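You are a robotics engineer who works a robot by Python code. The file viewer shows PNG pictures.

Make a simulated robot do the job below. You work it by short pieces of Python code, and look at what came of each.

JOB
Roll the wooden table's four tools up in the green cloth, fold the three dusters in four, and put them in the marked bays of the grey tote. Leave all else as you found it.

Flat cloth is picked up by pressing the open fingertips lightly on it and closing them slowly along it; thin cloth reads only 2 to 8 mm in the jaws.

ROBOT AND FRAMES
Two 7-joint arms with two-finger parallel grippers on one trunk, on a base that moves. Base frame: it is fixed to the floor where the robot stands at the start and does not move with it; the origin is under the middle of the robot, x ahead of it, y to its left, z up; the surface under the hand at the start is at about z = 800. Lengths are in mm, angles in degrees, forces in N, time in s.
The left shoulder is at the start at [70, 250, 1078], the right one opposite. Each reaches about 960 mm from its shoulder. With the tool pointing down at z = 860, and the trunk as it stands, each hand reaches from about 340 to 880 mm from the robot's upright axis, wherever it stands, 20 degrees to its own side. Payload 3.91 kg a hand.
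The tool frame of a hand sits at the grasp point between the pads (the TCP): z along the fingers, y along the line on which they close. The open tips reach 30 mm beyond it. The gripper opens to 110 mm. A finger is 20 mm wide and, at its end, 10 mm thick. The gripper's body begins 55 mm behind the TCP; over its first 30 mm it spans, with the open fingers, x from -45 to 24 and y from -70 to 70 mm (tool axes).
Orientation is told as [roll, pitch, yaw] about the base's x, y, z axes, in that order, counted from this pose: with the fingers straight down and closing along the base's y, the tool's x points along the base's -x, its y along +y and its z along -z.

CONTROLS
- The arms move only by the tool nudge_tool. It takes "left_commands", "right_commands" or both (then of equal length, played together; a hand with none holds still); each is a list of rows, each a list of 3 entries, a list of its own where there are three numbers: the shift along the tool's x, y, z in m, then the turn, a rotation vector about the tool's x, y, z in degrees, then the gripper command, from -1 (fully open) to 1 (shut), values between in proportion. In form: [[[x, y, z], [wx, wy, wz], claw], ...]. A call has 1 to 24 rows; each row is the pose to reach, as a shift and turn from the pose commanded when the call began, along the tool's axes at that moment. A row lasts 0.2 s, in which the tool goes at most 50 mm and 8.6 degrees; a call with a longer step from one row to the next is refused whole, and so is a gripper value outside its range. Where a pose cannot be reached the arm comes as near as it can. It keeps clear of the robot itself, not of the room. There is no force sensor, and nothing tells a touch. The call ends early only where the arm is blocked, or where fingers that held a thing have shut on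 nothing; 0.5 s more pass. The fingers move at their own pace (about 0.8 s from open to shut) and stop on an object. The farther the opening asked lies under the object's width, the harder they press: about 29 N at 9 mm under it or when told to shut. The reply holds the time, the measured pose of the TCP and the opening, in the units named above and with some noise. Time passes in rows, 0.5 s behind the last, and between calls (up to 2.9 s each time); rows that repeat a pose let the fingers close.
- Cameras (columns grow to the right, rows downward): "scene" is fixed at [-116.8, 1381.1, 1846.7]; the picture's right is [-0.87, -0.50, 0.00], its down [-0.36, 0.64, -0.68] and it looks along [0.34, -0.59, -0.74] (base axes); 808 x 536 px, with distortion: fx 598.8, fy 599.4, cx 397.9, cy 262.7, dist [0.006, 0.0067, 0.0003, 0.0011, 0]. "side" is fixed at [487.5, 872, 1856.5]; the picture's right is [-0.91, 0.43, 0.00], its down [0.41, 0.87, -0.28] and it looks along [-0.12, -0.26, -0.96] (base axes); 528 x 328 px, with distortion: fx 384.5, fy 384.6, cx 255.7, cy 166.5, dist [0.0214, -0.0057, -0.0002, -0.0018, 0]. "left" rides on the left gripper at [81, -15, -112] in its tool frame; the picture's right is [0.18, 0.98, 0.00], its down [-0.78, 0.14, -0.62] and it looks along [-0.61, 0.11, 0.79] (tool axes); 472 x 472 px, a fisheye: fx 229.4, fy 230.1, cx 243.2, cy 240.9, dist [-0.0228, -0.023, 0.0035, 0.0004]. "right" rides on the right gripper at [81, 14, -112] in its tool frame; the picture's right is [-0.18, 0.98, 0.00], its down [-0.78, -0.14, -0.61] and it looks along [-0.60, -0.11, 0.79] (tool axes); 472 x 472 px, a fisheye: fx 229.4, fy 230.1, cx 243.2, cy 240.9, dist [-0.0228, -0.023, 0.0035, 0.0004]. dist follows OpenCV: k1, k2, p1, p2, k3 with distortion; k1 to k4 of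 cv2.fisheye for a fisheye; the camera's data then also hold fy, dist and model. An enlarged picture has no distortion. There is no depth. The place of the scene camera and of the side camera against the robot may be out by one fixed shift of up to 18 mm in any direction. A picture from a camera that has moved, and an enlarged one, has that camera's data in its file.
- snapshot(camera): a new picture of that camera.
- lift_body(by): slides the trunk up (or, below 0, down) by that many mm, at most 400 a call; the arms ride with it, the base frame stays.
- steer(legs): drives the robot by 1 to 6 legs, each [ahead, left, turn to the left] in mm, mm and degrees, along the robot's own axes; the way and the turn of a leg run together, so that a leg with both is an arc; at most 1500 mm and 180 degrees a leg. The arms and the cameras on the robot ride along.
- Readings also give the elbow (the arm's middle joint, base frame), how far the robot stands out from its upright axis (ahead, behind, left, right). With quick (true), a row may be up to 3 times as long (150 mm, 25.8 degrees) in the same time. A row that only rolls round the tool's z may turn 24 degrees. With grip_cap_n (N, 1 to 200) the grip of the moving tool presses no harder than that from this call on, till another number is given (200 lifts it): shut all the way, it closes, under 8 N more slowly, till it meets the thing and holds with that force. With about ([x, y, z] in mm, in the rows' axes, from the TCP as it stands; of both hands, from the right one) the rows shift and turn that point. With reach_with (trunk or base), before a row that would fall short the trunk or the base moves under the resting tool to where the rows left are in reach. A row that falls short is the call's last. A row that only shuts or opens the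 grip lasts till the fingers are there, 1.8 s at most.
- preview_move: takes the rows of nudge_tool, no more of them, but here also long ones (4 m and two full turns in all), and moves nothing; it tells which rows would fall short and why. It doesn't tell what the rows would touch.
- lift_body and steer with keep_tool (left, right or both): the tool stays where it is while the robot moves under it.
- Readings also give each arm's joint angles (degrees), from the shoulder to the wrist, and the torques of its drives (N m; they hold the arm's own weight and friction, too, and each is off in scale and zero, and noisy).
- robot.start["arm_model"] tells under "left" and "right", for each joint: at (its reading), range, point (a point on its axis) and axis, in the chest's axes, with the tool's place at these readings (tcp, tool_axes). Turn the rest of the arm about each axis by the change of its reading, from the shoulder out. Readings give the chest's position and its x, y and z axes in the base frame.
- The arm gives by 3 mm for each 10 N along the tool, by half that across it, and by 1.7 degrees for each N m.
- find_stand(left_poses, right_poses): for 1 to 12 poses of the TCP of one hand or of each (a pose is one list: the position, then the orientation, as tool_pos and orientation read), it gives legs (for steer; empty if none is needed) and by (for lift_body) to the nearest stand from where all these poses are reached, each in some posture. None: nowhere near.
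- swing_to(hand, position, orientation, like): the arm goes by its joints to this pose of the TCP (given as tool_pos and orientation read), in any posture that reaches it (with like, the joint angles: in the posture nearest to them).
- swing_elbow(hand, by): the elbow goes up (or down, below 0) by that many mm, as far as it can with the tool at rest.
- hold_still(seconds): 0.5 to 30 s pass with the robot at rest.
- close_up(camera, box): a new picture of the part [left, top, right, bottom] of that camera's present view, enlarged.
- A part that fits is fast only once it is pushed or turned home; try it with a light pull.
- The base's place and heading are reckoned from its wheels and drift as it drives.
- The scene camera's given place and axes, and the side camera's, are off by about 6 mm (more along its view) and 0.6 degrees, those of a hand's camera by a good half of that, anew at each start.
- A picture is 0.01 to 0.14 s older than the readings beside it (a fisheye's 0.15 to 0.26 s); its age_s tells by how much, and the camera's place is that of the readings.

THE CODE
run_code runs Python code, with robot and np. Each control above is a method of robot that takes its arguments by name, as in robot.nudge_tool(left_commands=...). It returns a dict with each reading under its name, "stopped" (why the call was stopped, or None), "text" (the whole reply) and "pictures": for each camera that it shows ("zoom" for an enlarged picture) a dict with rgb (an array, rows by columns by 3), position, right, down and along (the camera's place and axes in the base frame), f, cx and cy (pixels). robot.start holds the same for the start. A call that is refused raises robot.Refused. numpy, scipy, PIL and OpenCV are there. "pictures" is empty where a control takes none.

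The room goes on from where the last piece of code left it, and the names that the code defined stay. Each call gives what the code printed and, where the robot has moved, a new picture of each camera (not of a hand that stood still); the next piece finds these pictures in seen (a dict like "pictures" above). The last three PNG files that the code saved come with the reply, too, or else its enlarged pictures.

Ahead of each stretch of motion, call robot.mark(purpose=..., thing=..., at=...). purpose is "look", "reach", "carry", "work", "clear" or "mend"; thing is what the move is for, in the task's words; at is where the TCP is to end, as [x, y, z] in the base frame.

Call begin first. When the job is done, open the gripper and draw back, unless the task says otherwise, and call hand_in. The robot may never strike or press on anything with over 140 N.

Request:
begin()

```text
The code runs in /workdir/runs/start0.
time: 0.0
left_tool_pos: [367.6, 418.3, 1030.5]
left_orientation: [0.2, 0.2, -0.4]
left_grip_width: 110.0
left_joint angles: [8.6, 101.0, 11.9, 129.2, 111.4, -98.7, 40.8]
left_joint torques: [7.47, 16.98, 9.3, -2.02, 0.14, -0.08, 0.06]
left_elbow: [77.0, 641.9, 1159.9]
right_tool_pos: [576.8, 11.9, 1042.8]
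right_orientation: [0.1, 0.1, 0.2]
right_grip_width: 110.0
right_joint angles: [106.4, 15.1, -88.7, 86.7, -74.4, 96.2, -107.6]
right_joint torques: [24.76, 0.25, 9.24, -2.3, -0.04, 0.07, 0.09]
right_elbow: [445.1, -335.0, 1187.9]
trunk travel left (down, up): [-513.0, 427.0]
robot x, y, heading: [0.5, 1.0, -0.0]
stands out: [630.0, 290.0, 720.0, 400.0]
chest position: [3.3, 1.6, 1077.4]
chest axes: [[1.0, -0.0001, -0.0032], [0.0, 1.0, -0.0016], [0.0032, 0.0016, 1.0]]
at 0 s; pictures: scene, right, left, side
```

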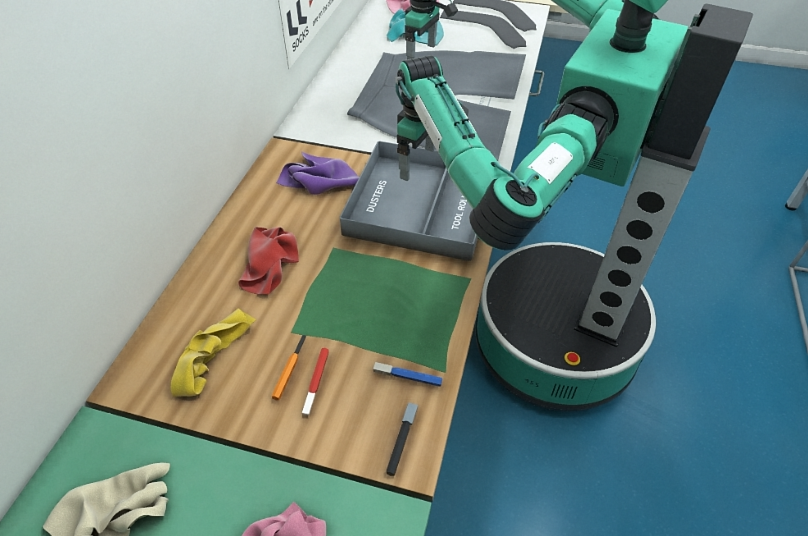

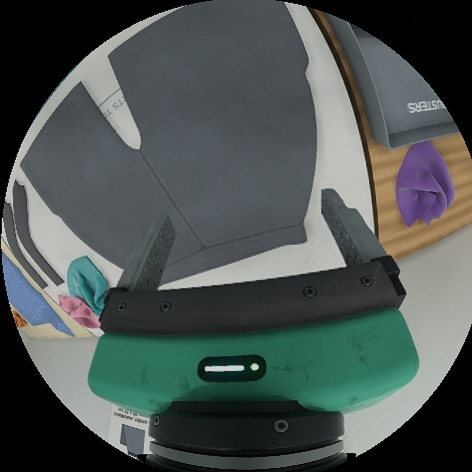

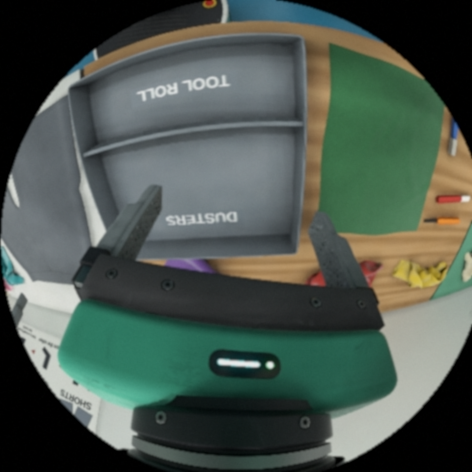

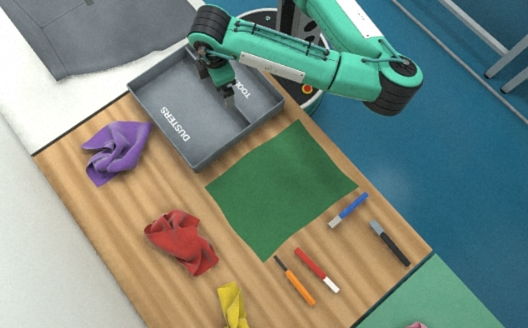

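```python
import numpy as np, cv2, json
from PIL import Image
print(robot.start.keys())
print({k:(v if k not in('pictures',) else None) for k,v in robot.start.items() if k!='text'})
for c,p in robot.start['pictures'].items():
    print(c,{k:v for k,v in p.items() if k!='rgb'})
r=robot.close_up(camera='scene',box=[150,130,500,430])
print(r['text'])
print({k:v for k,v in r['pictures']['zoom'].items() if k!='rgb'}, r['pictures']['zoom']['rgb'].shape)
r2=robot.close_up(camera='side',box=[60,40,440,328])
```

```text
dict_keys(['stopped', 'text', 'time', 'left_tool_pos', 'left_orientation', 'left_grip_width', 'left_joint angles', 'left_joint torques', 'left_elbow', 'right_tool_pos', 'right_orientation', 'right_grip_width', 'right_joint angles', 'right_joint torques', 'right_elbow', 'trunk travel left (down, up)', 'robot x, y, heading', 'stands out', 'chest position', 'chest axes', 'pictures', 'arm_model'])
{'stopped': None, 'time': 0.0, 'left_tool_pos': [367.6, 418.3, 1030.5], 'left_orientation': [0.2, 0.2, -0.4], 'left_grip_width': 110.0, 'left_joint angles': [8.6, 101.0, 11.9, 129.2, 111.4, -98.7, 40.8], 'left_joint torques': [7.47, 16.98, 9.3, -2.02, 0.14, -0.08, 0.06], 'left_elbow': [77.0, 641.9, 1159.9], 'right_tool_pos': [576.8, 11.9, 1042.8], 'right_orientation': [0.1, 0.1, 0.2], 'right_grip_width': 110.0, 'right_joint angles': [106.4, 15.1, -88.7, 86.7, -74.4, 96.2, -107.6], 'right_joint torques': [24.76, 0.25, 9.24, -2.3, -0.04, 0.07, 0.09], 'right_elbow': [445.1, -335.0, 1187.9], 'trunk travel left (down, up)': [-513.0, 427.0], 'robot x, y, heading': [0.5, 1.0, -0.0], 'stands out': [630.0, 290.0, 720.0, 400.0], 'chest position': [3.3, 1.6, 1077.4], 'chest axes': [[1.0, -0.0001, -0.0032], [0.0, 1.0, -0.0016], [0.0032, 0.0016, 1.0]], 'pictures': None, 'arm_model': {'left':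 {'at': [8.55, 101.0, 11.93, 129.19, 111.44, -98.73, 40.77], 'range': [[-66.0, 170.0], [-23.0, 147.0], [-147.0, 147.0], [2.0, 144.0], [-164.0, 164.0], [-115.0, 115.0], [-172.0, 172.0]], 'point': [[66.6, 172.7, 0.8], [66.6, 248.3, 0.9], [63.1, 366.0, 23.8], [73.7, 640.0, 84.0], [173.2, 577.6, 109.2], [360.4, 413.8, 147.0], [360.5, 414.2, 92.0]], 'axis': [[0.0, -1.0, -0.0016], [0.9884, -0.0002, 0.1519], [0.029, -0.9813, -0.1902], [0.3502, 0.1881, -0.9176], [-0.744, 0.6511, -0.1504], [-0.6577, -0.7532, -0.007], [-0.0035, -0.0063, 1.0]], 'slides': [False, False, False, False, False, False, False], 'tcp': [361.0, 415.0, -43.0], 'tool_axes': [[-1.0, 0.0063, -0.0035], [0.0063, 1.0, 0.0063], [0.0035, 0.0063, -1.0]]}, 'right': {'at': [106.38, 15.14, -88.68, 86.72, -74.43, 96.17, -107.57], 'range': [[-66.0, 170.0], [-23.0, 147.0], [-147.0, 147.0], [2.0, 144.0], [-164.0, 164.0], [-115.0, 115.0], [-172.0, 172.0]], 'point': [[66.6, -176.1, 0.3], [66.6, -251.7, 0.1], [177.6, -283.1, 33.1], [441.5, -337.1, 112.0], [494.8, -231.1, 130.8], [569.3, 7.5, 159.4], [569.6, 7.8, 104.4]], 'axis': [[0.0, -1.0, -0.0016], [0.285, 0.0015, -0.9585], [0.9252, -0.2617, 0.2747], [-0.2907, -0.0238, 0.9565], [0.2962, 0.9483, 0.1137], [-0.9544, 0.2984, -0.0021], [0.0038, 0.0053, -1.0]], 'slides': [False, False, False, False, False, False, False], 'tcp': [570.1, 8.5, -30.6], 'tool_axes': [[-1.0, -0.0037, -0.0039], [-0.0037, 1.0, 0.0053], [0.0038, 0.0053, -1.0]]}}}
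scene {'position': array([-116.8, 1381.1, 1846.7]), 'right': array([-0.8685, -0.4957,  0.    ]), 'down': array([-0.3646,  0.6388, -0.6775]), 'along': array([ 0.3358, -0.5884, -0.7355]), 'f': 598.8, 'cx': 397.9, 'cy': 262.7, 'fy': 599.4, 'dist': array([0.006 , 0.0067, 0.0003, 0.0011, 0.    ]), 'model': 'radial', 'age_s': 0.03}
right {'position': array([ 495.4,   26.4, 1154.6]), 'right': array([0.1746, 0.9846, 0.001 ]), 'down': array([ 0.7779, -0.1386,  0.6129]), 'along': array([ 0.6037, -0.1062, -0.7901]), 'f': 229.4, 'cx': 243.2, 'cy': 240.9, 'fy': 230.1, 'dist': array([-0.0228, -0.023 ,  0.0035,  0.0004]), 'model': 'fisheye', 'age_s': 0.227}
left {'position': array([ 287.1,  404.2, 1142.5]), 'right': array([-0.1719,  0.9851,  0.003 ]), 'down': array([0.7784, 0.1339, 0.6133]), 'along': array([ 0.6038,  0.1078, -0.7898]), 'f': 229.4, 'cx': 243.2, 'cy': 240.9, 'fy': 230.1, 'dist': array([-0.0228, -0.023 ,  0.0035,  0.0004]), 'model': 'fisheye', 'age_s': 0.235}
side {'position': array([ 487.5,  872. , 1856.5]), 'right': array([-0.9051,  0.4252,  0.    ]), 'down': array([ 0.4076,  0.8677, -0.2846]), 'along': array([-0.121 , -0.2576, -0.9587]), 'f': 384.5, 'cx': 255.7, 'cy': 166.5, 'fy': 384.6, 'dist': array([ 0.0214, -0.0057, -0.0002, -0.0018,  0.    ]), 'model': 'radial', 'age_s': 0.036}
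1.80 times; it has an f, cx and cy of its own
{'position': array([-116.8, 1381.1, 1846.7]), 'right': array([-0.8685, -0.4957,  0.    ]), 'down': array([-0.3646,  0.6388, -0.6775]), 'along': array([ 0.3358, -0.5884, -0.7355]), 'f': 1076.5, 'cx': 535.0, 'cy': 238.2, 'age_s': 0.03} (539, 808, 3)
at 0 s; pictures: 002_zoom.png, 003_zoom.png
```

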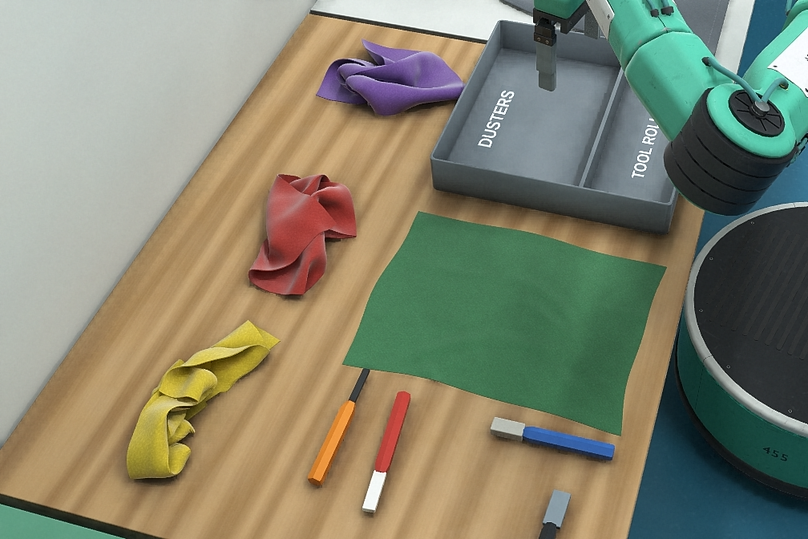

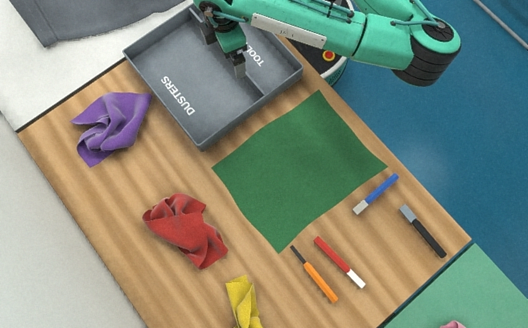

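```python
from scipy.spatial.transform import Rotation as Rot
from PIL import ImageDraw
def camR(p): return np.array([p['right'],p['down'],p['along']],float)
def project(p,P):
    P=np.asarray(P,float); sh=P.shape[:-1]; Q=(P.reshape(-1,3)-np.asarray(p['position']))@camR(p).T
    fx=p['f']; fy=p.get('fy',fx); m=p.get('model'); 
    if m=='fisheye':
        r=np.hypot(Q[:,0],Q[:,1]); th=np.arctan2(r,Q[:,2]); k=p['dist']
        td=th*(1+k[0]*th**2+k[1]*th**4+k[2]*th**6+k[3]*th**8)
        s=td/np.maximum(r,1e-9); x=Q[:,0]*s; y=Q[:,1]*s
        bad=th>1.45; x[bad]=1e3; y[bad]=1e3
    else:
        x=Q[:,0]/Q[:,2]; y=Q[:,1]/Q[:,2]
        if m=='radial':
            k=p['dist']; r2=x*x+y*y; a=1+k[0]*r2+k[1]*r2**2+k[4]*r2**3
            x,y=x*a+2*k[2]*x*y+k[3]*(r2+2*x*x), y*a+k[2]*(r2+2*y*y)+2*k[3]*x*y
        bad=Q[:,2]<=0; x[bad]=1e3;y[bad]=1e3
    return np.stack([fx*x+p['cx'],fy*y+p['cy']],-1).reshape(sh+(2,))
def ray(p,uv):
    fx=p['f']; fy=p.get('fy',fx); m=p.get('model')
    x=(uv[0]-p['cx'])/fx; y=(uv[1]-p['cy'])/fy
    if m=='fisheye':
        td=np.hypot(x,y); k=p['dist']; th=td
        for i in range(30): th=td/(1+k[0]*th**2+k[1]*th**4+k[2]*th**6+k[3]*th**8)
        d=np.array([x/td*np.sin(th),y/td*np.sin(th),np.cos(th)])
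    else:
        if m=='radial':
            q=cv2.undistortPoints(np.array([[[x,y]]],float),np.eye(3),np.array(p['dist'],float))[0,0]; x,y=q
        d=np.array([x,y,1.])
    d=d@camR(p); return d/np.linalg.norm(d)
def onz(p,uv,z):
    d=ray(p,uv); o=np.asarray(p['position'],float); return o+d*(z-o[2])/d[2]
def tri(obs):
    A=np.zeros((3,3)); b=np.zeros(3)
    for p,uv in obs:
        d=ray(p,uv); M=np.eye(3)-np.outer(d,d); A+=M; b+=M@np.asarray(p['position'],float)
    X=np.linalg.solve(A,b)
    res=[float(np.linalg.norm(np.cross(X-np.asarray(p['position']),ray(p,uv)))) for p,uv in obs]
    return X,res
def ortho(p,x0,x1,y0,y1,z=800,s=1.0,grid=50):
    # picture: up = +x, left = +y ; s px per mm
    H=int((x1-x0)*s); W=int((y1-y0)*s)
    xs=x1-(np.arange(H)+.5)/s; ys=y1-(np.arange(W)+.5)/s
    X,Y=np.meshgrid(xs,ys,indexing='ij')
    uv=project(p,np.stack([X,Y,np.full_like(X,z)],-1)).astype(np.float32)
    im=cv2.remap(np.ascontiguousarray(p['rgb']),uv[...,0],uv[...,1],cv2.INTER_CUBIC)
    if grid:
        ov=im.copy()
        for x in range(int(np.ceil(x0/grid))*grid,int(x1)+1,grid):
            r=int((x1-x)*s); cv2.line(ov,(0,r),(W,r),(255,255,255),1)
        for y in range(int(np.ceil(y0/grid))*grid,int(y1)+1,grid):
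            c=int((y1-y)*s); cv2.line(ov,(c,0),(c,H),(255,255,255),1)
        im=cv2.addWeighted(ov,.25,im,.75,0)
        for x in range(int(np.ceil(x0/grid))*grid,int(x1)+1,grid):
            r=int((x1-x)*s); cv2.putText(im,str(x),(2,r-2),0,.4,(0,255,255),1)
        for y in range(int(np.ceil(y0/grid))*grid,int(y1)+1,grid):
            c=int((y1-y)*s); cv2.putText(im,str(y),(c+2,12),0,.4,(0,255,255),1)
    return im
def save(im,n): Image.fromarray(im).save(n)
S0=robot.start['pictures']
for a,b in [((86,404),None),((432,497),(433,252)),((275,136),(33,155)),((333,248),(205,187)),((470,279),(299,119)),((446,372),(359,186)),((291,332),(263,262)),((341,219),(193,166)),((473,243),(286,100))]:
    if b: print(a,tri([(S0['scene'],a),(S0['side'],b)]))
save(ortho(S0['scene'],200,1000,50,1250,s=1),'o_scene.png')
save(ortho(S0['side'],200,1000,50,1250,s=1),'o_side.png')
save(ortho(S0['left'],200,1000,50,1250,s=1),'o_left.png')
```

```text
(432, 497) (array([  32.25085539, 1003.83777031,  817.39340827]), [0.8899738014905926, 0.8899738014908382])
(275, 136) (array([912.09114172, 296.03527848, 814.91238534]), [2.2471526705114857, 2.2471526705112375])
(333, 248) (array([510.85675644, 588.97055155, 815.88974522]), [3.3285221277516084, 3.3285221277514294])
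(470, 279) (array([183.12134992, 519.16019383, 820.29193101]), [3.15140261052389, 3.1514026105238195])
(446, 372) (array([121.71540756, 766.85129617, 817.62688569]), [1.2610140736661477, 1.2610140736662208])
(291, 332) (array([451.22353036, 838.92805982, 814.21242805]), [2.1140290944489113, 2.1140290944490046])
(341, 219) (array([516.9400546 , 536.82644364, 866.29854249]), [4.449411325382302, 4.449411325382055])
(473, 243) (array([206.24679728, 471.58751701, 881.45488014]), [0.647001442283818, 0.6470014422838287])
at 0 s; pictures: o_scene.png, o_side.png, o_left.png
```

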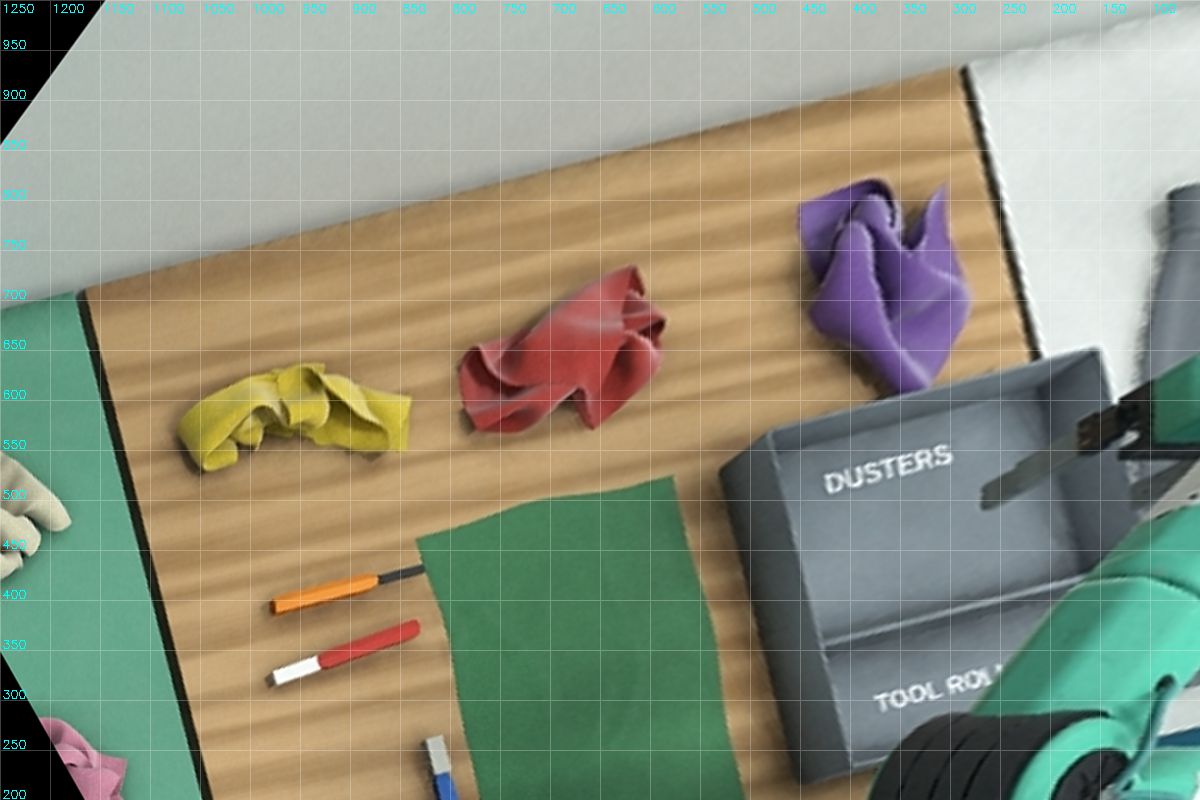

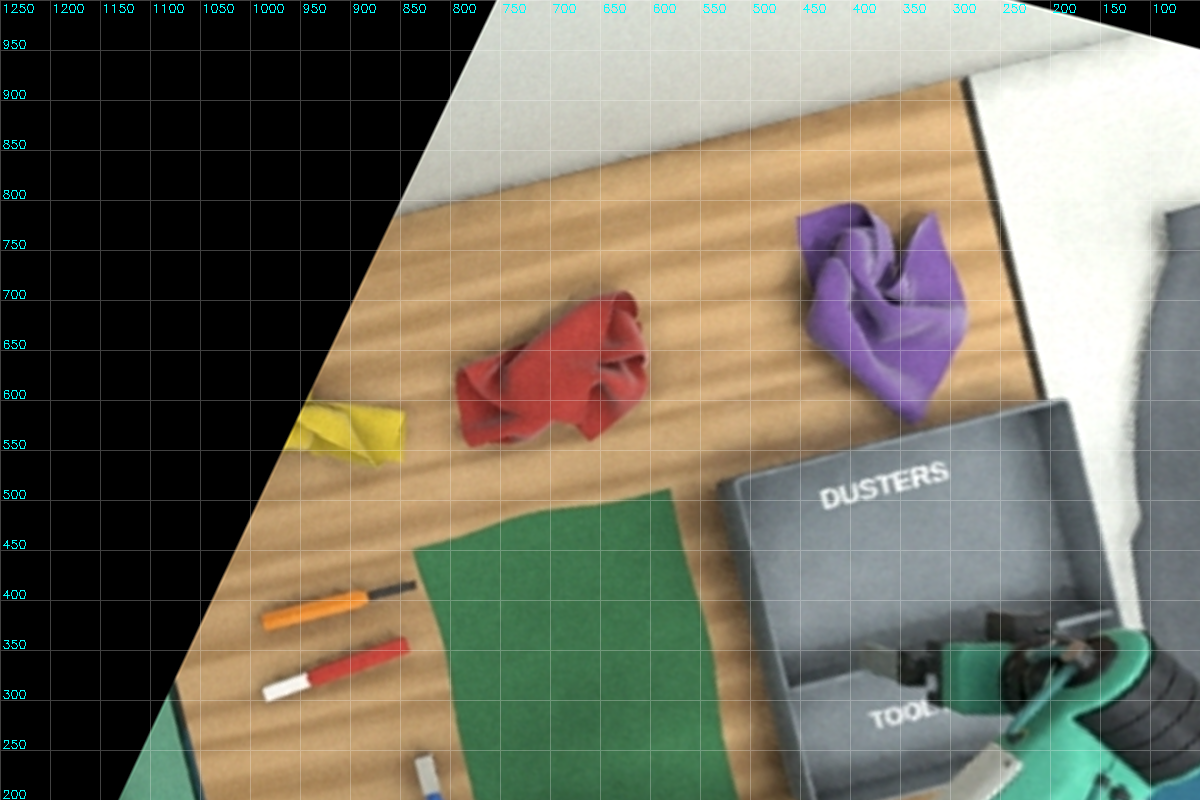

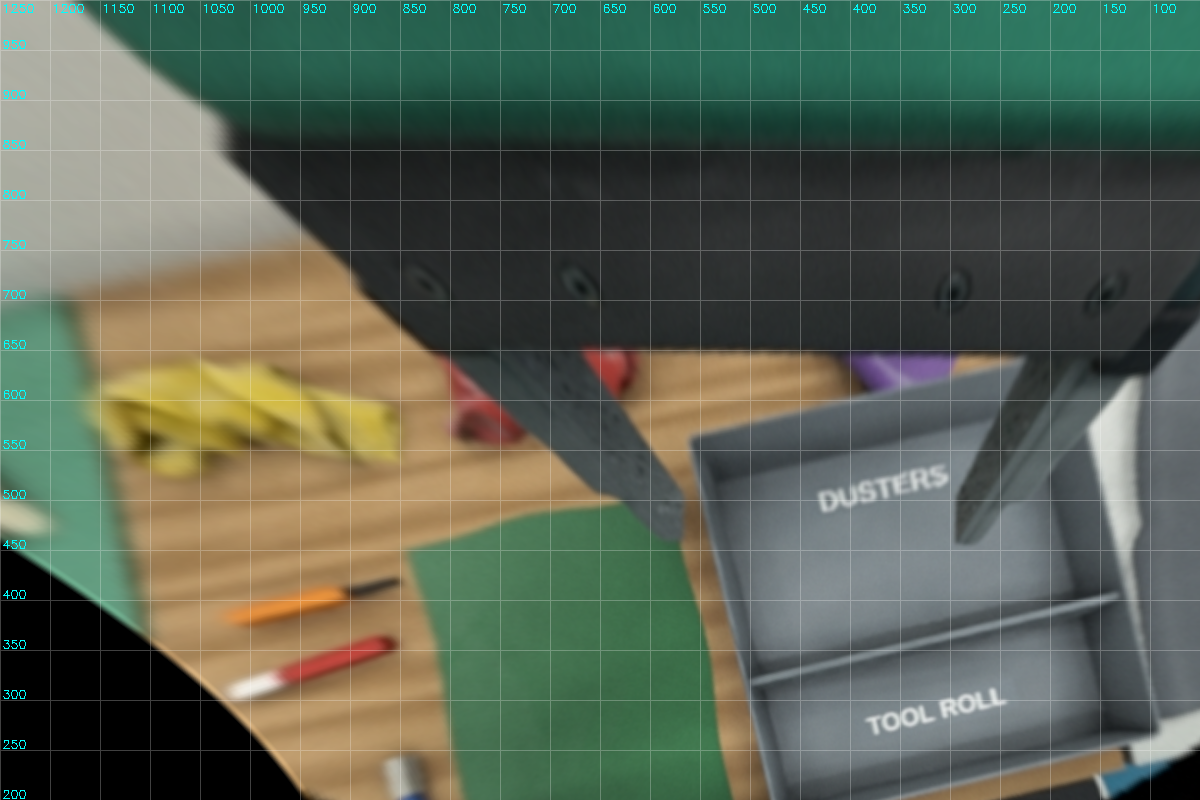

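```python
Z={}
for n,box in [('y',[150,300,285,400]),('r',[205,215,340,305]),('p',[255,130,390,220])]:
    r=robot.close_up(camera='scene',box=box); Z[n]=r['pictures']['zoom']; print(r['text'])
```

```text
5.39 times; it has an f, cx and cy of its own
5.98 times; it has an f, cx and cy of its own
5.98 times; it has an f, cx and cy of its own
at 0 s; pictures: 004_zoom.png, 005_zoom.png, 006_zoom.png
```

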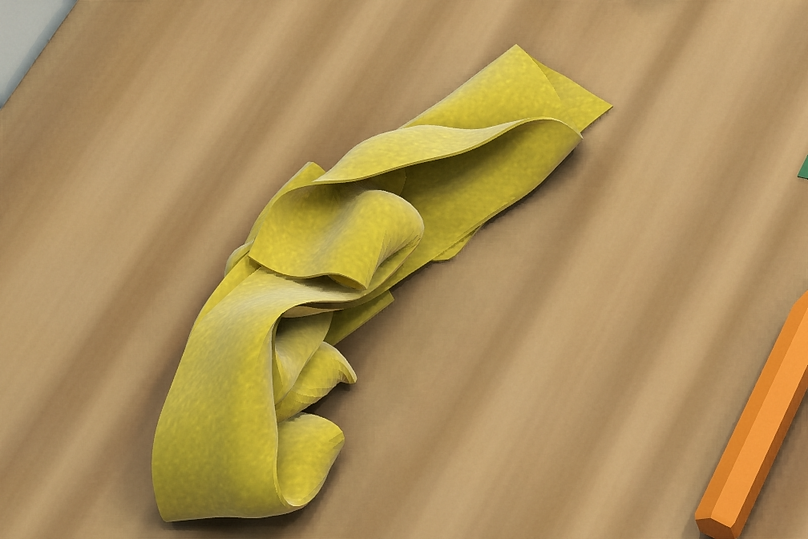

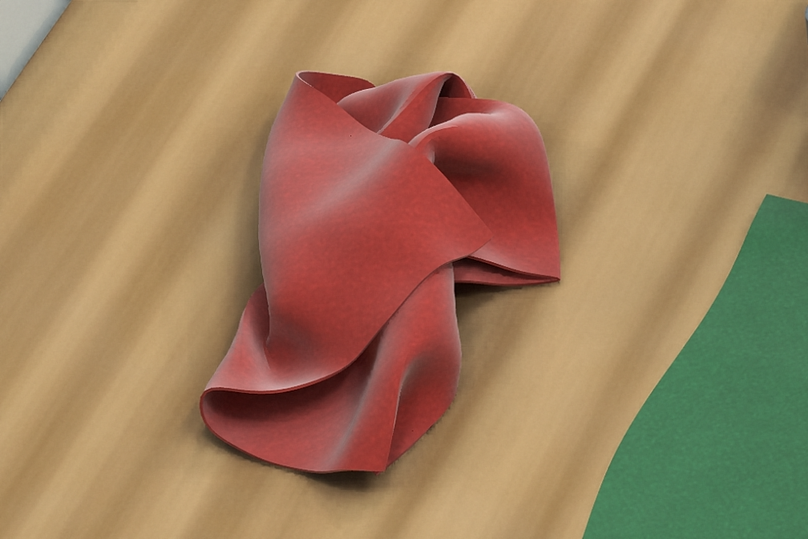

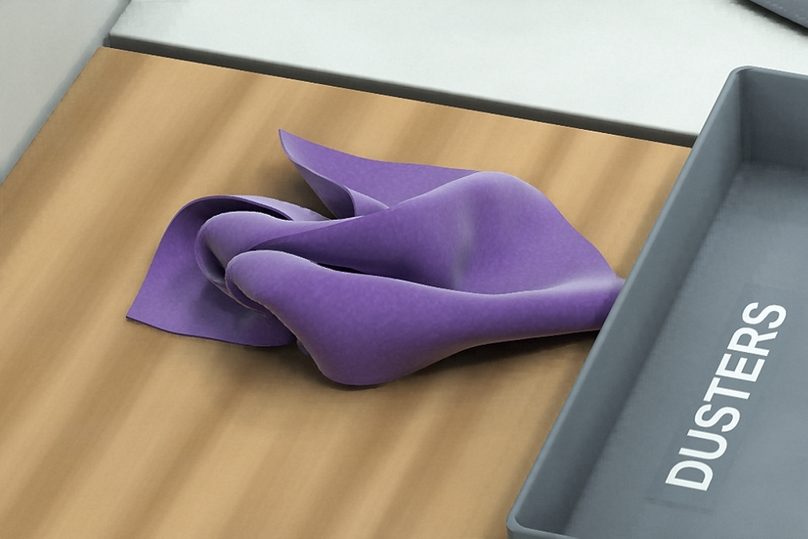

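```python
for n,box in [('tools',[250,320,480,490]),('poster',[250,0,400,100]),('base',[400,200,700,440])]:
    r=robot.close_up(camera='scene',box=box); Z[n]=r['pictures']['zoom']; print(r['text'])
```

```text
3.18 times; it has an f, cx and cy of its own
5.39 times; it has an f, cx and cy of its own
2.25 times; it has an f, cx and cy of its own
at 0 s; pictures: 007_zoom.png, 008_zoom.png, 009_zoom.png
```

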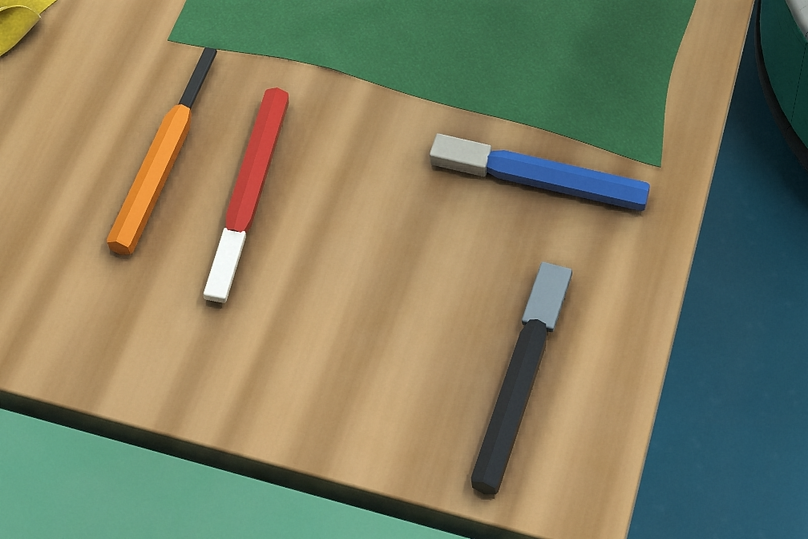

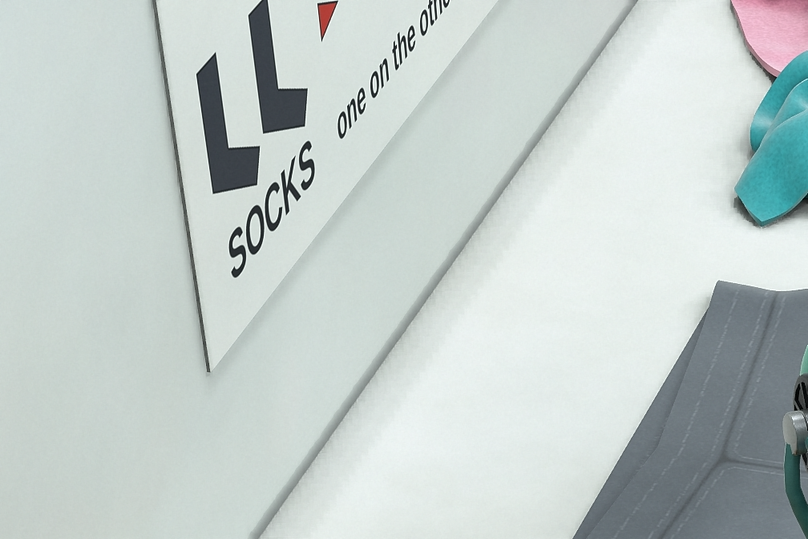

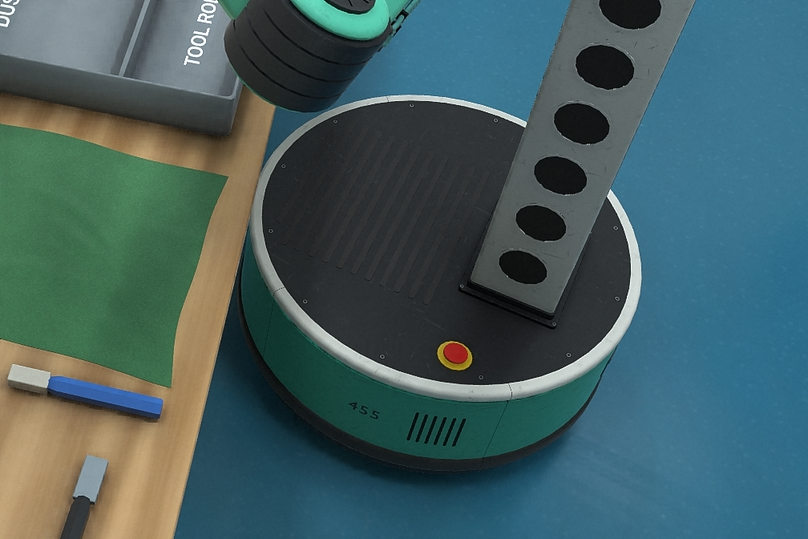

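```python
TH=np.radians(14.0)
def Rz(a): c,s=np.cos(a),np.sin(a); return np.array([[c,-s,0],[s,c,0],[0,0,1.]])
# table frame (u ahead, v left) <-> base frame
def T2B(P): return np.asarray(P,float)@Rz(TH).T
def B2T(P): return np.asarray(P,float)@Rz(TH)
CORR={}   # per camera: corrected pose in the table frame
def camT(p,name=None):
    q=dict(p)
    if name in CORR:
        q['position'],R=CORR[name]; q['right'],q['down'],q['along']=R
    else:
        q['position']=B2T(p['position']); 
        for k in('right','down','along'): q[k]=B2T(p[k])
    q['name']=name
    return q
SZ={'scene':(808,536),'side':(528,328),'left':(472,472),'right':(472,472)}
def zoom(cam,box):
    W,H=SZ[cam]; b=[int(max(0,box[0])),int(max(0,box[1])),int(min(W,box[2])),int(min(H,box[3]))]
    return camT(robot.close_up(camera=cam,box=b)['pictures']['zoom'],cam)
def full(cam): return camT(robot.snapshot(camera=cam)['pictures'][cam],cam)
def mosaic(cam,u0,u1,v0,v1,z,s=1.0,grid=50,tile=None):
    p=full(cam); W,H=SZ[cam]
    Hh=int((u1-u0)*s); Ww=int((v1-v0)*s)
    X,Y=np.meshgrid(u1-(np.arange(Hh)+.5)/s,v1-(np.arange(Ww)+.5)/s,indexing='ij')
    P=np.stack([X,Y,np.full_like(X,z)],-1); uv=project(p,P)
    ok=(uv[...,0]>=0)&(uv[...,0]<W)&(uv[...,1]>=0)&(uv[...,1]<H)
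    a0,a1=uv[...,0][ok].min(),uv[...,0][ok].max(); b0,b1=uv[...,1][ok].min(),uv[...,1][ok].max()
    k=tile or min(6,max(1.5,s*3.2)); tw,th=W/k,H/k
    out=np.zeros((Hh,Ww,3),np.uint8)
    na=int(np.ceil((a1-a0)/(tw-8))); nb=int(np.ceil((b1-b0)/(th-8)))
    for i in range(na):
        for j in range(nb):
            l=a0+i*(a1-a0)/na; r=a0+(i+1)*(a1-a0)/na; t=b0+j*(b1-b0)/nb; b=b0+(j+1)*(b1-b0)/nb
            m=ok&(uv[...,0]>=l-.5)&(uv[...,0]<=r+.5)&(uv[...,1]>=t-.5)&(uv[...,1]<=b+.5)
            if not m.any(): continue
            q=zoom(cam,[l-4,t-4,r+5,b+5]); w=project(q,P).astype(np.float32)
            im=cv2.remap(np.ascontiguousarray(q['rgb']),w[...,0],w[...,1],cv2.INTER_LINEAR); out[m]=im[m]
    return addgrid(out,u0,u1,v0,v1,s,grid) if grid else out
def addgrid(im,x0,x1,y0,y1,s,grid):
    H,W=im.shape[:2]; ov=im.copy()
    xs=range(int(np.ceil(x0/grid))*grid,int(x1)+1,grid); ys=range(int(np.ceil(y0/grid))*grid,int(y1)+1,grid)
    for x in xs: r=int((x1-x)*s); cv2.line(ov,(0,r),(W,r),(255,255,255),1)
    for y in ys: c=int((y1-y)*s); cv2.line(ov,(c,0),(c,H),(255,255,255),1)
    im=cv2.addWeighted(ov,.22,im,.78,0)
    for x in xs: cv2.putText(im,str(x),(2,int((x1-x)*s)-2),0,.4,(0,255,255),1)
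    for y in ys: cv2.putText(im,str(y),(int((y1-y)*s)+2,12),0,.4,(0,255,255),1)
    return im
import time; t=time.time()
save(mosaic('scene',230,1000,0,1020,815,s=1.1),'m_scene.png')
save(mosaic('side',230,1000,0,1020,815,s=1.1),'m_side.png')
print(time.time()-t)
```

```text
14.06018614768982
at 0 s; pictures: m_scene.png, m_side.png
```

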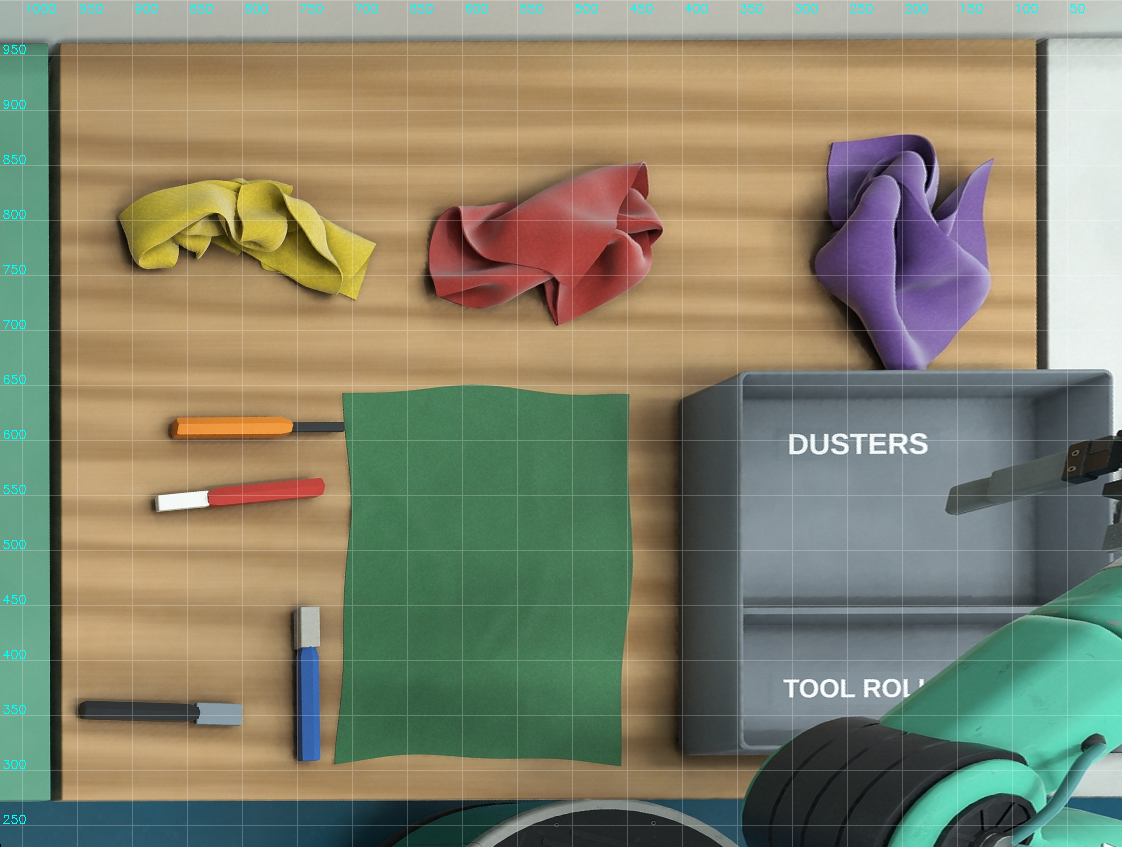

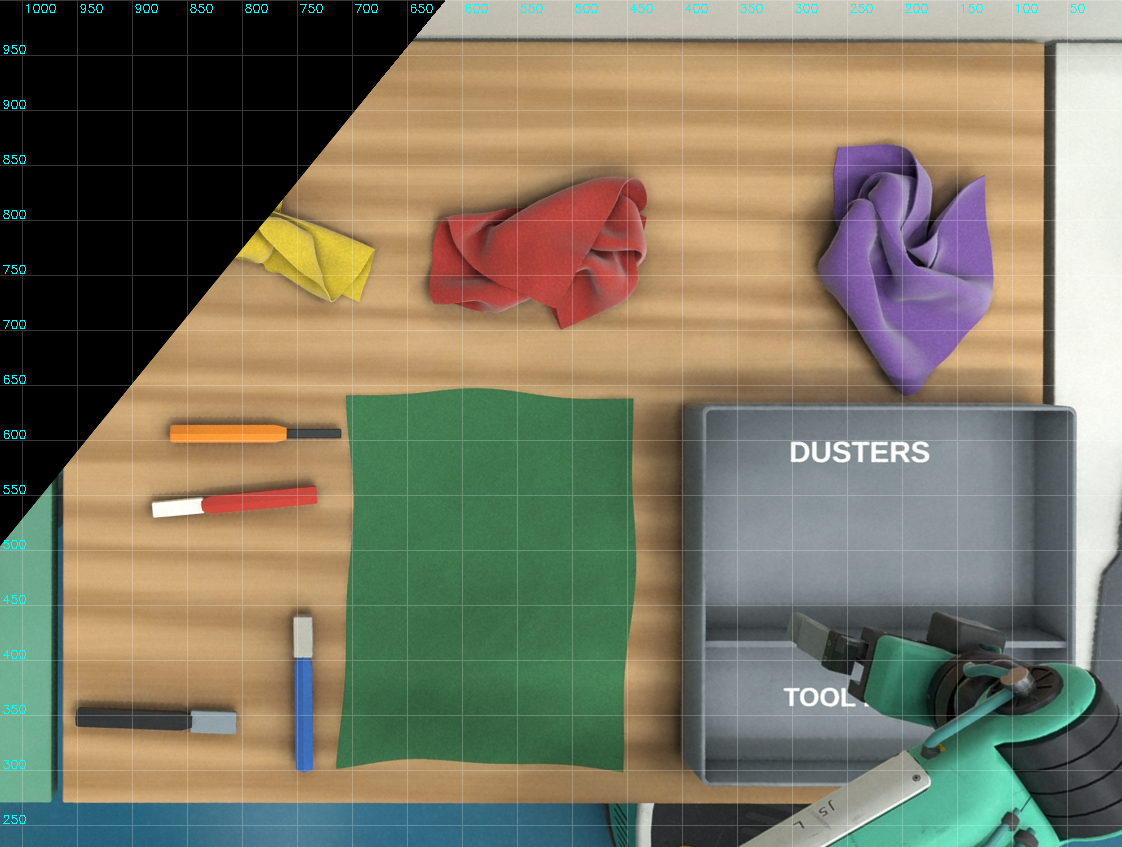

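```python
R0=np.diag([-1.,1,-1])
def ori2R(o): return Rot.from_euler('xyz',o,degrees=True).as_matrix()@R0
def R2ori(R): return Rot.from_matrix(R@R0.T).as_euler('xyz',degrees=True)
ST=dict(robot.start)
def pose(h,st=None):
    st=st or ST
    return B2T(st[h+'_tool_pos']), Rz(-TH)@ori2R(st[h+'_orientation'])
def tips(h,st=None):
    st=st or ST
    p,R=pose(h,st); w=st[h+'_grip_width']/2
    return np.array([p+R@np.array([x,s*y,30]) for s in(-1,1) for y in (w,w+10) for x in(-10,10)])
def zoom_at(cam,P,k=6,p=None):
    p=p or full(cam); uv=project(p,np.asarray(P,float)); W,H=SZ[cam]; w,h=W/k,H/k
    l=np.clip(uv[0]-w/2,0,W-w); t=np.clip(uv[1]-h/2,0,H-h)
    return zoom(cam,[l,t,l+w,t+h])
def draw(q,pts,col=(255,0,0),im=None):
    im=q['rgb'].copy() if im is None else im
    for u in project(q,np.asarray(pts,float)).reshape(-1,2):
        if abs(u).max()<5000: cv2.circle(im,(int(round(u[0])),int(round(u[1]))),2,col,-1)
    return im
CAL0={}
for cam,h in [('scene','left'),('side','left'),('scene','right')]:
    q=zoom_at(cam,pose(h)[0]); CAL0[cam,h]=q; save(draw(q,tips(h)),f'c_{cam}_{h}.png'); print(cam,h,project(q,tips(h)).round(0).tolist())
```

```text
scene left [[449.0, 253.0], [496.0, 269.0], [462.0, 239.0], [508.0, 255.0], [308.0, 410.0], [356.0, 428.0], [295.0, 426.0], [343.0, 443.0]]
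side left [[200.0, 105.0], [243.0, 87.0], [190.0, 86.0], [234.0, 68.0], [304.0, 322.0], [349.0, 304.0], [314.0, 343.0], [359.0, 324.0]]
scene right [[441.0, 278.0], [479.0, 288.0], [450.0, 269.0], [488.0, 279.0], [329.0, 382.0], [368.0, 393.0], [318.0, 392.0], [357.0, 403.0]]
at 0 s; pictures: c_scene_left.png, c_side_left.png, c_scene_right.png
```

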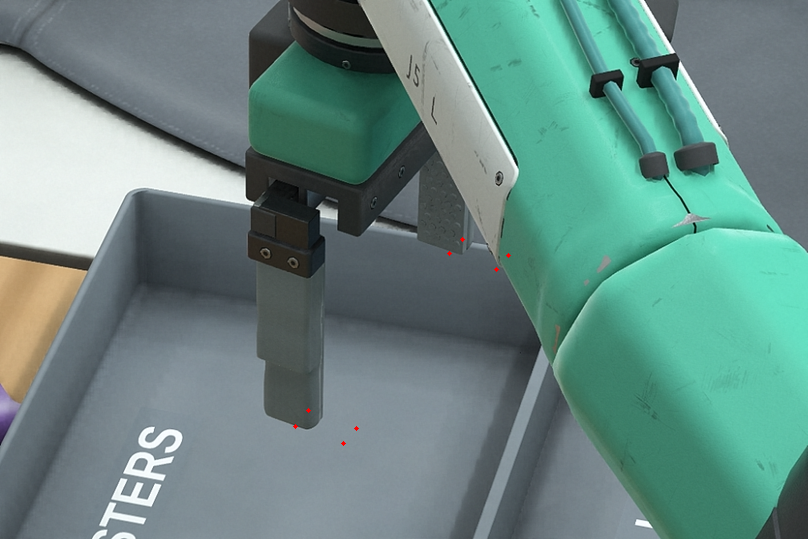

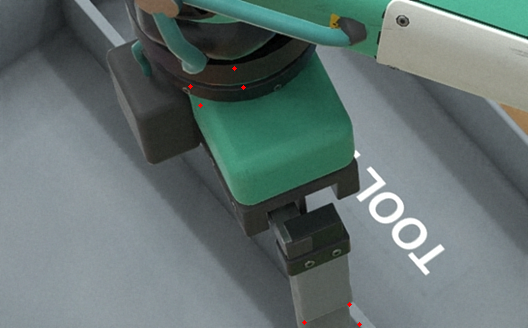

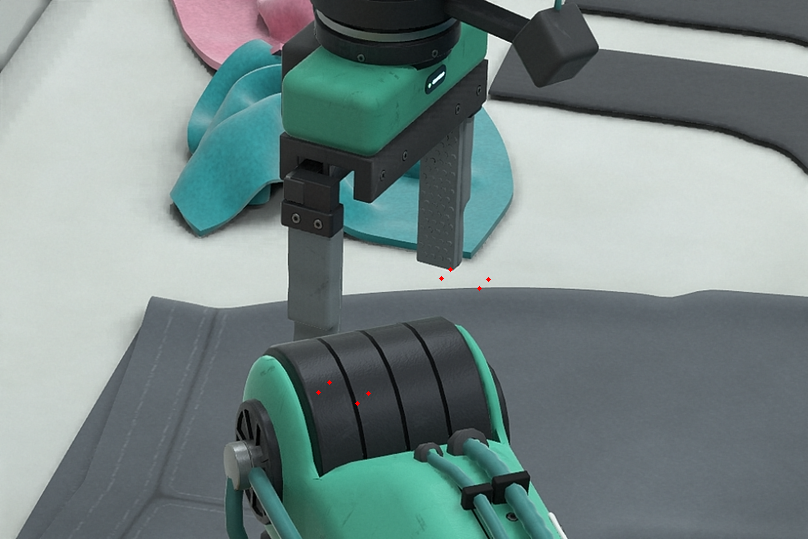

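```python
def green_corner(cam,guess,dirn,z,p=None,k=6,R=35):
    q=zoom_at(cam,[guess[0],guess[1],z],k,p)
    hsv=cv2.cvtColor(cv2.GaussianBlur(q['rgb'],(3,3),0),cv2.COLOR_RGB2HSV).astype(int)
    rgb=cv2.GaussianBlur(q['rgb'],(3,3),0).astype(int)
    m=((rgb[...,1]-rgb[...,0])>0)&(hsv[...,0]>35)&(hsv[...,0]<85)&(hsv[...,1]>50)
    m=cv2.morphologyEx(m.astype(np.uint8),cv2.MORPH_OPEN,np.ones((2,2),np.uint8))
    n,lab,stats,_=cv2.connectedComponentsWithStats(m); i=1+np.argmax(stats[1:,4])
    cs,_=cv2.findContours((lab==i).astype(np.uint8),cv2.RETR_EXTERNAL,cv2.CHAIN_APPROX_NONE); c=max(cs,key=len)[:,0].astype(float)
    P=np.array([onz(q,u,z) for u in c]); ok=np.linalg.norm(P[:,:2]-guess,axis=1)<R
    sc=np.where(ok,P[:,:2]@np.array(dirn,float),-1e9); j=np.argmax(sc)
    return q,c[j],P[j]
GC={'FL':((641,707),(1,1)),'FR':((640,447),(1,-1)),'NL':((303,715),(-1,1)),'NR':((302,455),(-1,-1))}
OBS0=[]; ims=[]
for cam,z in[('scene',815),('side',815),('left',803)]:
    p=full(cam)
    for n,(g,d) in GC.items():
        try:
            q,uv,P=green_corner(cam,np.array(g,float),d,z,p)
        except Exception as e: print(cam,n,e); continue
        print(cam,n,uv,P.round(1)); OBS0.append((cam,n,q,uv))
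        im=q['rgb'].copy(); cv2.circle(im,tuple(int(a) for a in uv),4,(255,0,0),1)
        im=cv2.copyMakeBorder(im,100,100,100,100,0); a,b=int(uv[0]),int(uv[1]); ims.append(im[b:b+200,a:a+200])
save(np.vstack([np.hstack(ims[i:i+4]) for i in range(0,len(ims)-3,4)]),'gc.png')
q=zoom_at('side',tips('left')[4:].mean(0)); CAL0['side','left']=q; save(draw(q,tips('left')),'c2.png'); print(project(q,tips('left')).round(0).tolist())
```

```text
scene FL [403. 277.] [641.6 708.6 815. ]
scene FR [403. 276.] [640.5 448.2 815. ]
scene NL [400. 270.] [304.8 715.4 815. ]
scene NR [403. 274.] [303.2 456.2 815. ]
side FL [265. 164.] [640.3 705.8 815. ]
side FR [266. 160.] [637.3 445.3 815. ]
side NL [272. 166.] [301.6 715.1 815. ]
side NR [275. 163.] [298.5 455.4 815. ]
left FL [180. 247.] [640.2 708.9 803. ]
left FR [244.   0.] [546.2 442.4 803. ]
left NL [411. 215.] [294.8 724.4 803. ]
left NR [ 86. 196.] [289.5 455.2 803. ]
[[134.0, -50.0], [178.0, -68.0], [125.0, -69.0], [168.0, -87.0], [239.0, 167.0], [283.0, 149.0], [248.0, 188.0], [293.0, 169.0]]
at 0 s; pictures: gc.png, c2.png
```

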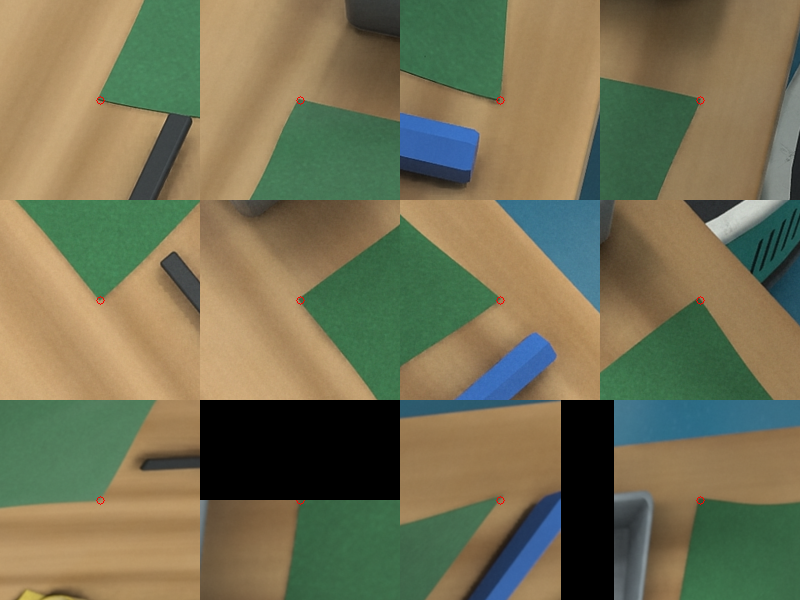

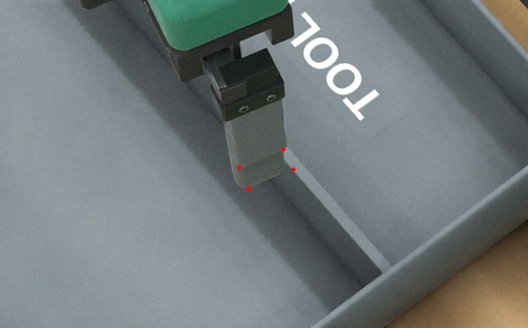

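```python
def upd(r):
    global ST
    for k,v in r.items():
        if k not in('pictures','text'): ST[k]=v
    return r
goal=T2B([-80,590,0]); mid=T2B([-45,130,0])
d=goal-mid; th=TH
V=np.array([[np.sin(th)/th,-(1-np.cos(th))/th],[(1-np.cos(th))/th,np.sin(th)/th]])
al=np.linalg.solve(V,d[:2]); print(mid,al)
lp=B2T(goal)+np.array([367.6,418.3,1030.5])
robot.mark(purpose='reach',thing='the four tools on the wooden table',at=T2B(lp).tolist())
r=upd(robot.steer(legs=[[float(mid[0]),float(mid[1]),0],[float(al[0]),float(al[1]),14.0]]))
print(r['text'])
print(pose('left')[0],pose('right')[0])
```

```text
[-75.11315411 115.25195911   0.        ] [-91.02528876 453.43297044]
time: 4.1
left_tool_pos: [30.2, 1045.7, 1030.0]
left_orientation: [0.1, 0.2, 14.2]
left_grip_width: 110.0
left_joint angles: [8.6, 100.9, 11.9, 129.2, 111.5, -98.8, 40.7]
left_joint torques: [7.06, 17.74, 9.62, -1.71, 0.2, 0.01, 0.14]
left_elbow: [-307.1, 1189.0, 1159.9]
right_tool_pos: [334.7, 705.4, 1042.7]
right_orientation: [0.0, 0.2, 14.8]
right_grip_width: 110.0
right_joint angles: [106.4, 15.0, -88.7, 86.6, -74.4, 96.2, -107.6]
right_joint torques: [25.01, 0.77, 9.07, -2.25, -0.02, 0.06, 0.03]
right_elbow: [295.1, 335.8, 1188.1]
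trunk travel left (down, up): [-513.0, 427.0]
robot x, y, heading: [-222.0, 546.7, 14.4]
stands out: [630.0, 290.0, 720.0, 400.0]
chest position: [-217.7, 551.2, 1077.3]
chest axes: [[0.9679, 0.2511, -0.0031], [-0.2511, 0.968, -0.0021], [0.0025, 0.0028, 1.0]]
[ 282.28065716 1007.33219972 1030.        ] [ 495.40968474  603.47534686 1042.7       ]
at 4 s; pictures: scene, right, left, side
```

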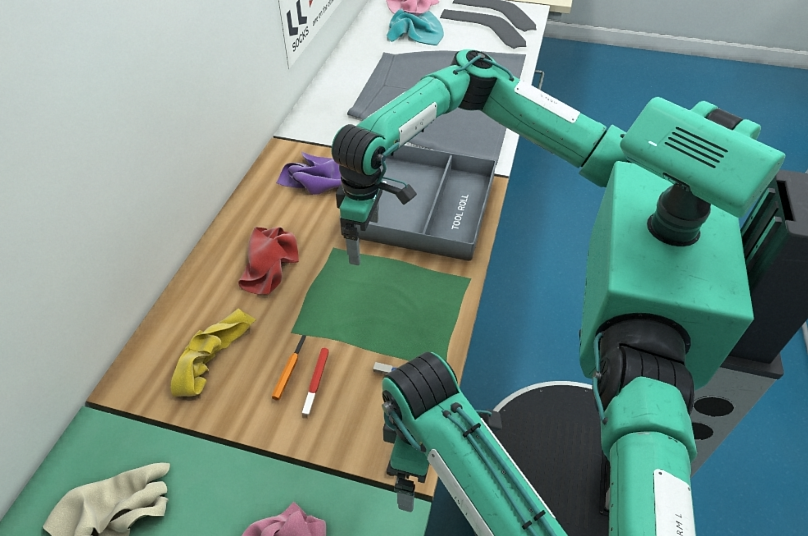

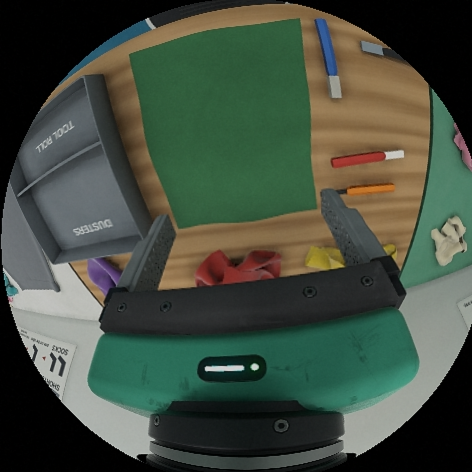

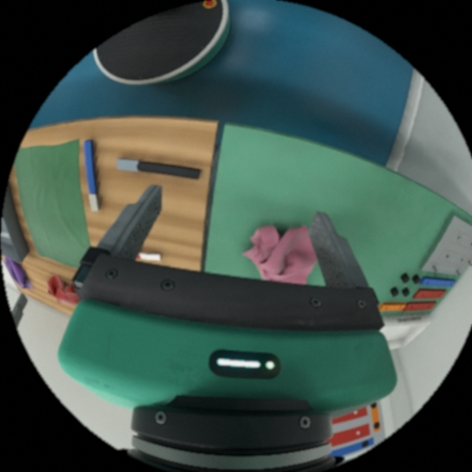

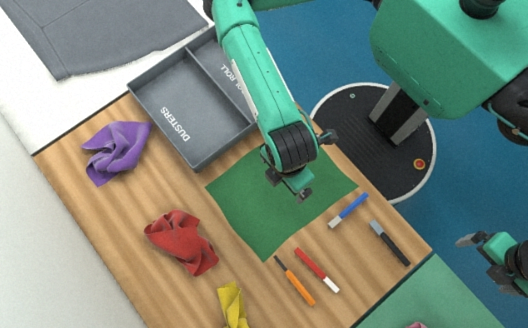

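```python
ST1=dict(ST); OBS1=[]; ims=[]
for cam,z,ns in[('right',801,['FL','FR','NL','NR']),('left',801,['NL','NR'])]:
    p=full(cam)
    for n in ns:
        g,d=GC[n]
        q,uv,P=green_corner(cam,np.array(g,float),d,z,p,k=5)
        print(cam,n,uv,P.round(1)); OBS1.append((cam,n,q,uv))
        im=q['rgb'].copy(); cv2.circle(im,tuple(int(a) for a in uv),4,(255,0,0),1)
        im=cv2.copyMakeBorder(im,100,100,100,100,0); a,b=int(uv[0]),int(uv[1]); ims.append(im[b:b+200,a:a+200])
save(np.vstack([np.hstack(ims[i:i+3]) for i in range(0,6,3)]),'gc.png')
CAL1={}; ims=[]
for cam,h in [('scene','left'),('scene','right'),('side','left'),('side','right')]:
    q=zoom_at(cam,tips(h)[4:].mean(0) if cam=='scene' else tips(h).mean(0)); CAL1[cam,h]=q; ims.append(draw(q,tips(h))); print(cam,h,project(q,tips(h)).round(0).tolist(),q['rgb'].shape)
save(np.vstack(ims[:2]),'c1.png'); save(np.vstack(ims[2:]),'c2.png')
```

```text
right FL [238. 238.] [634.6 717.9 801. ]
right FR [275. 234.] [635.8 454.3 801. ]
right NL [435.   0.] [289.7 975.  801. ]
right NR [355. 220.] [292.1 457.9 801. ]
left NL [282. 378.] [290.4 711.1 801. ]
left NR [ 11. 318.] [287.  452.8 801. ]
scene left [[481.0, -48.0], [559.0, -28.0], [490.0, -83.0], [567.0, -64.0], [369.0, 378.0], [453.0, 401.0], [358.0, 420.0], [443.0, 444.0]] (539, 808, 3)
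scene right [[483.0, 19.0], [540.0, 30.0], [491.0, -1.0], [548.0, 10.0], [383.0, 254.0], [444.0, 265.0], [373.0, 276.0], [434.0, 288.0]] (539, 808, 3)
side left [[132.0, 67.0], [169.0, 32.0], [112.0, 45.0], [149.0, 10.0], [365.0, 310.0], [402.0, 273.0], [387.0, 333.0], [424.0, 295.0]] (328, 528, 3)
side right [[153.0, 78.0], [193.0, 46.0], [136.0, 59.0], [176.0, 27.0], [344.0, 294.0], [384.0, 261.0], [362.0, 315.0], [402.0, 281.0]] (328, 528, 3)
at 4 s; pictures: gc.png, c1.png, c2.png
```

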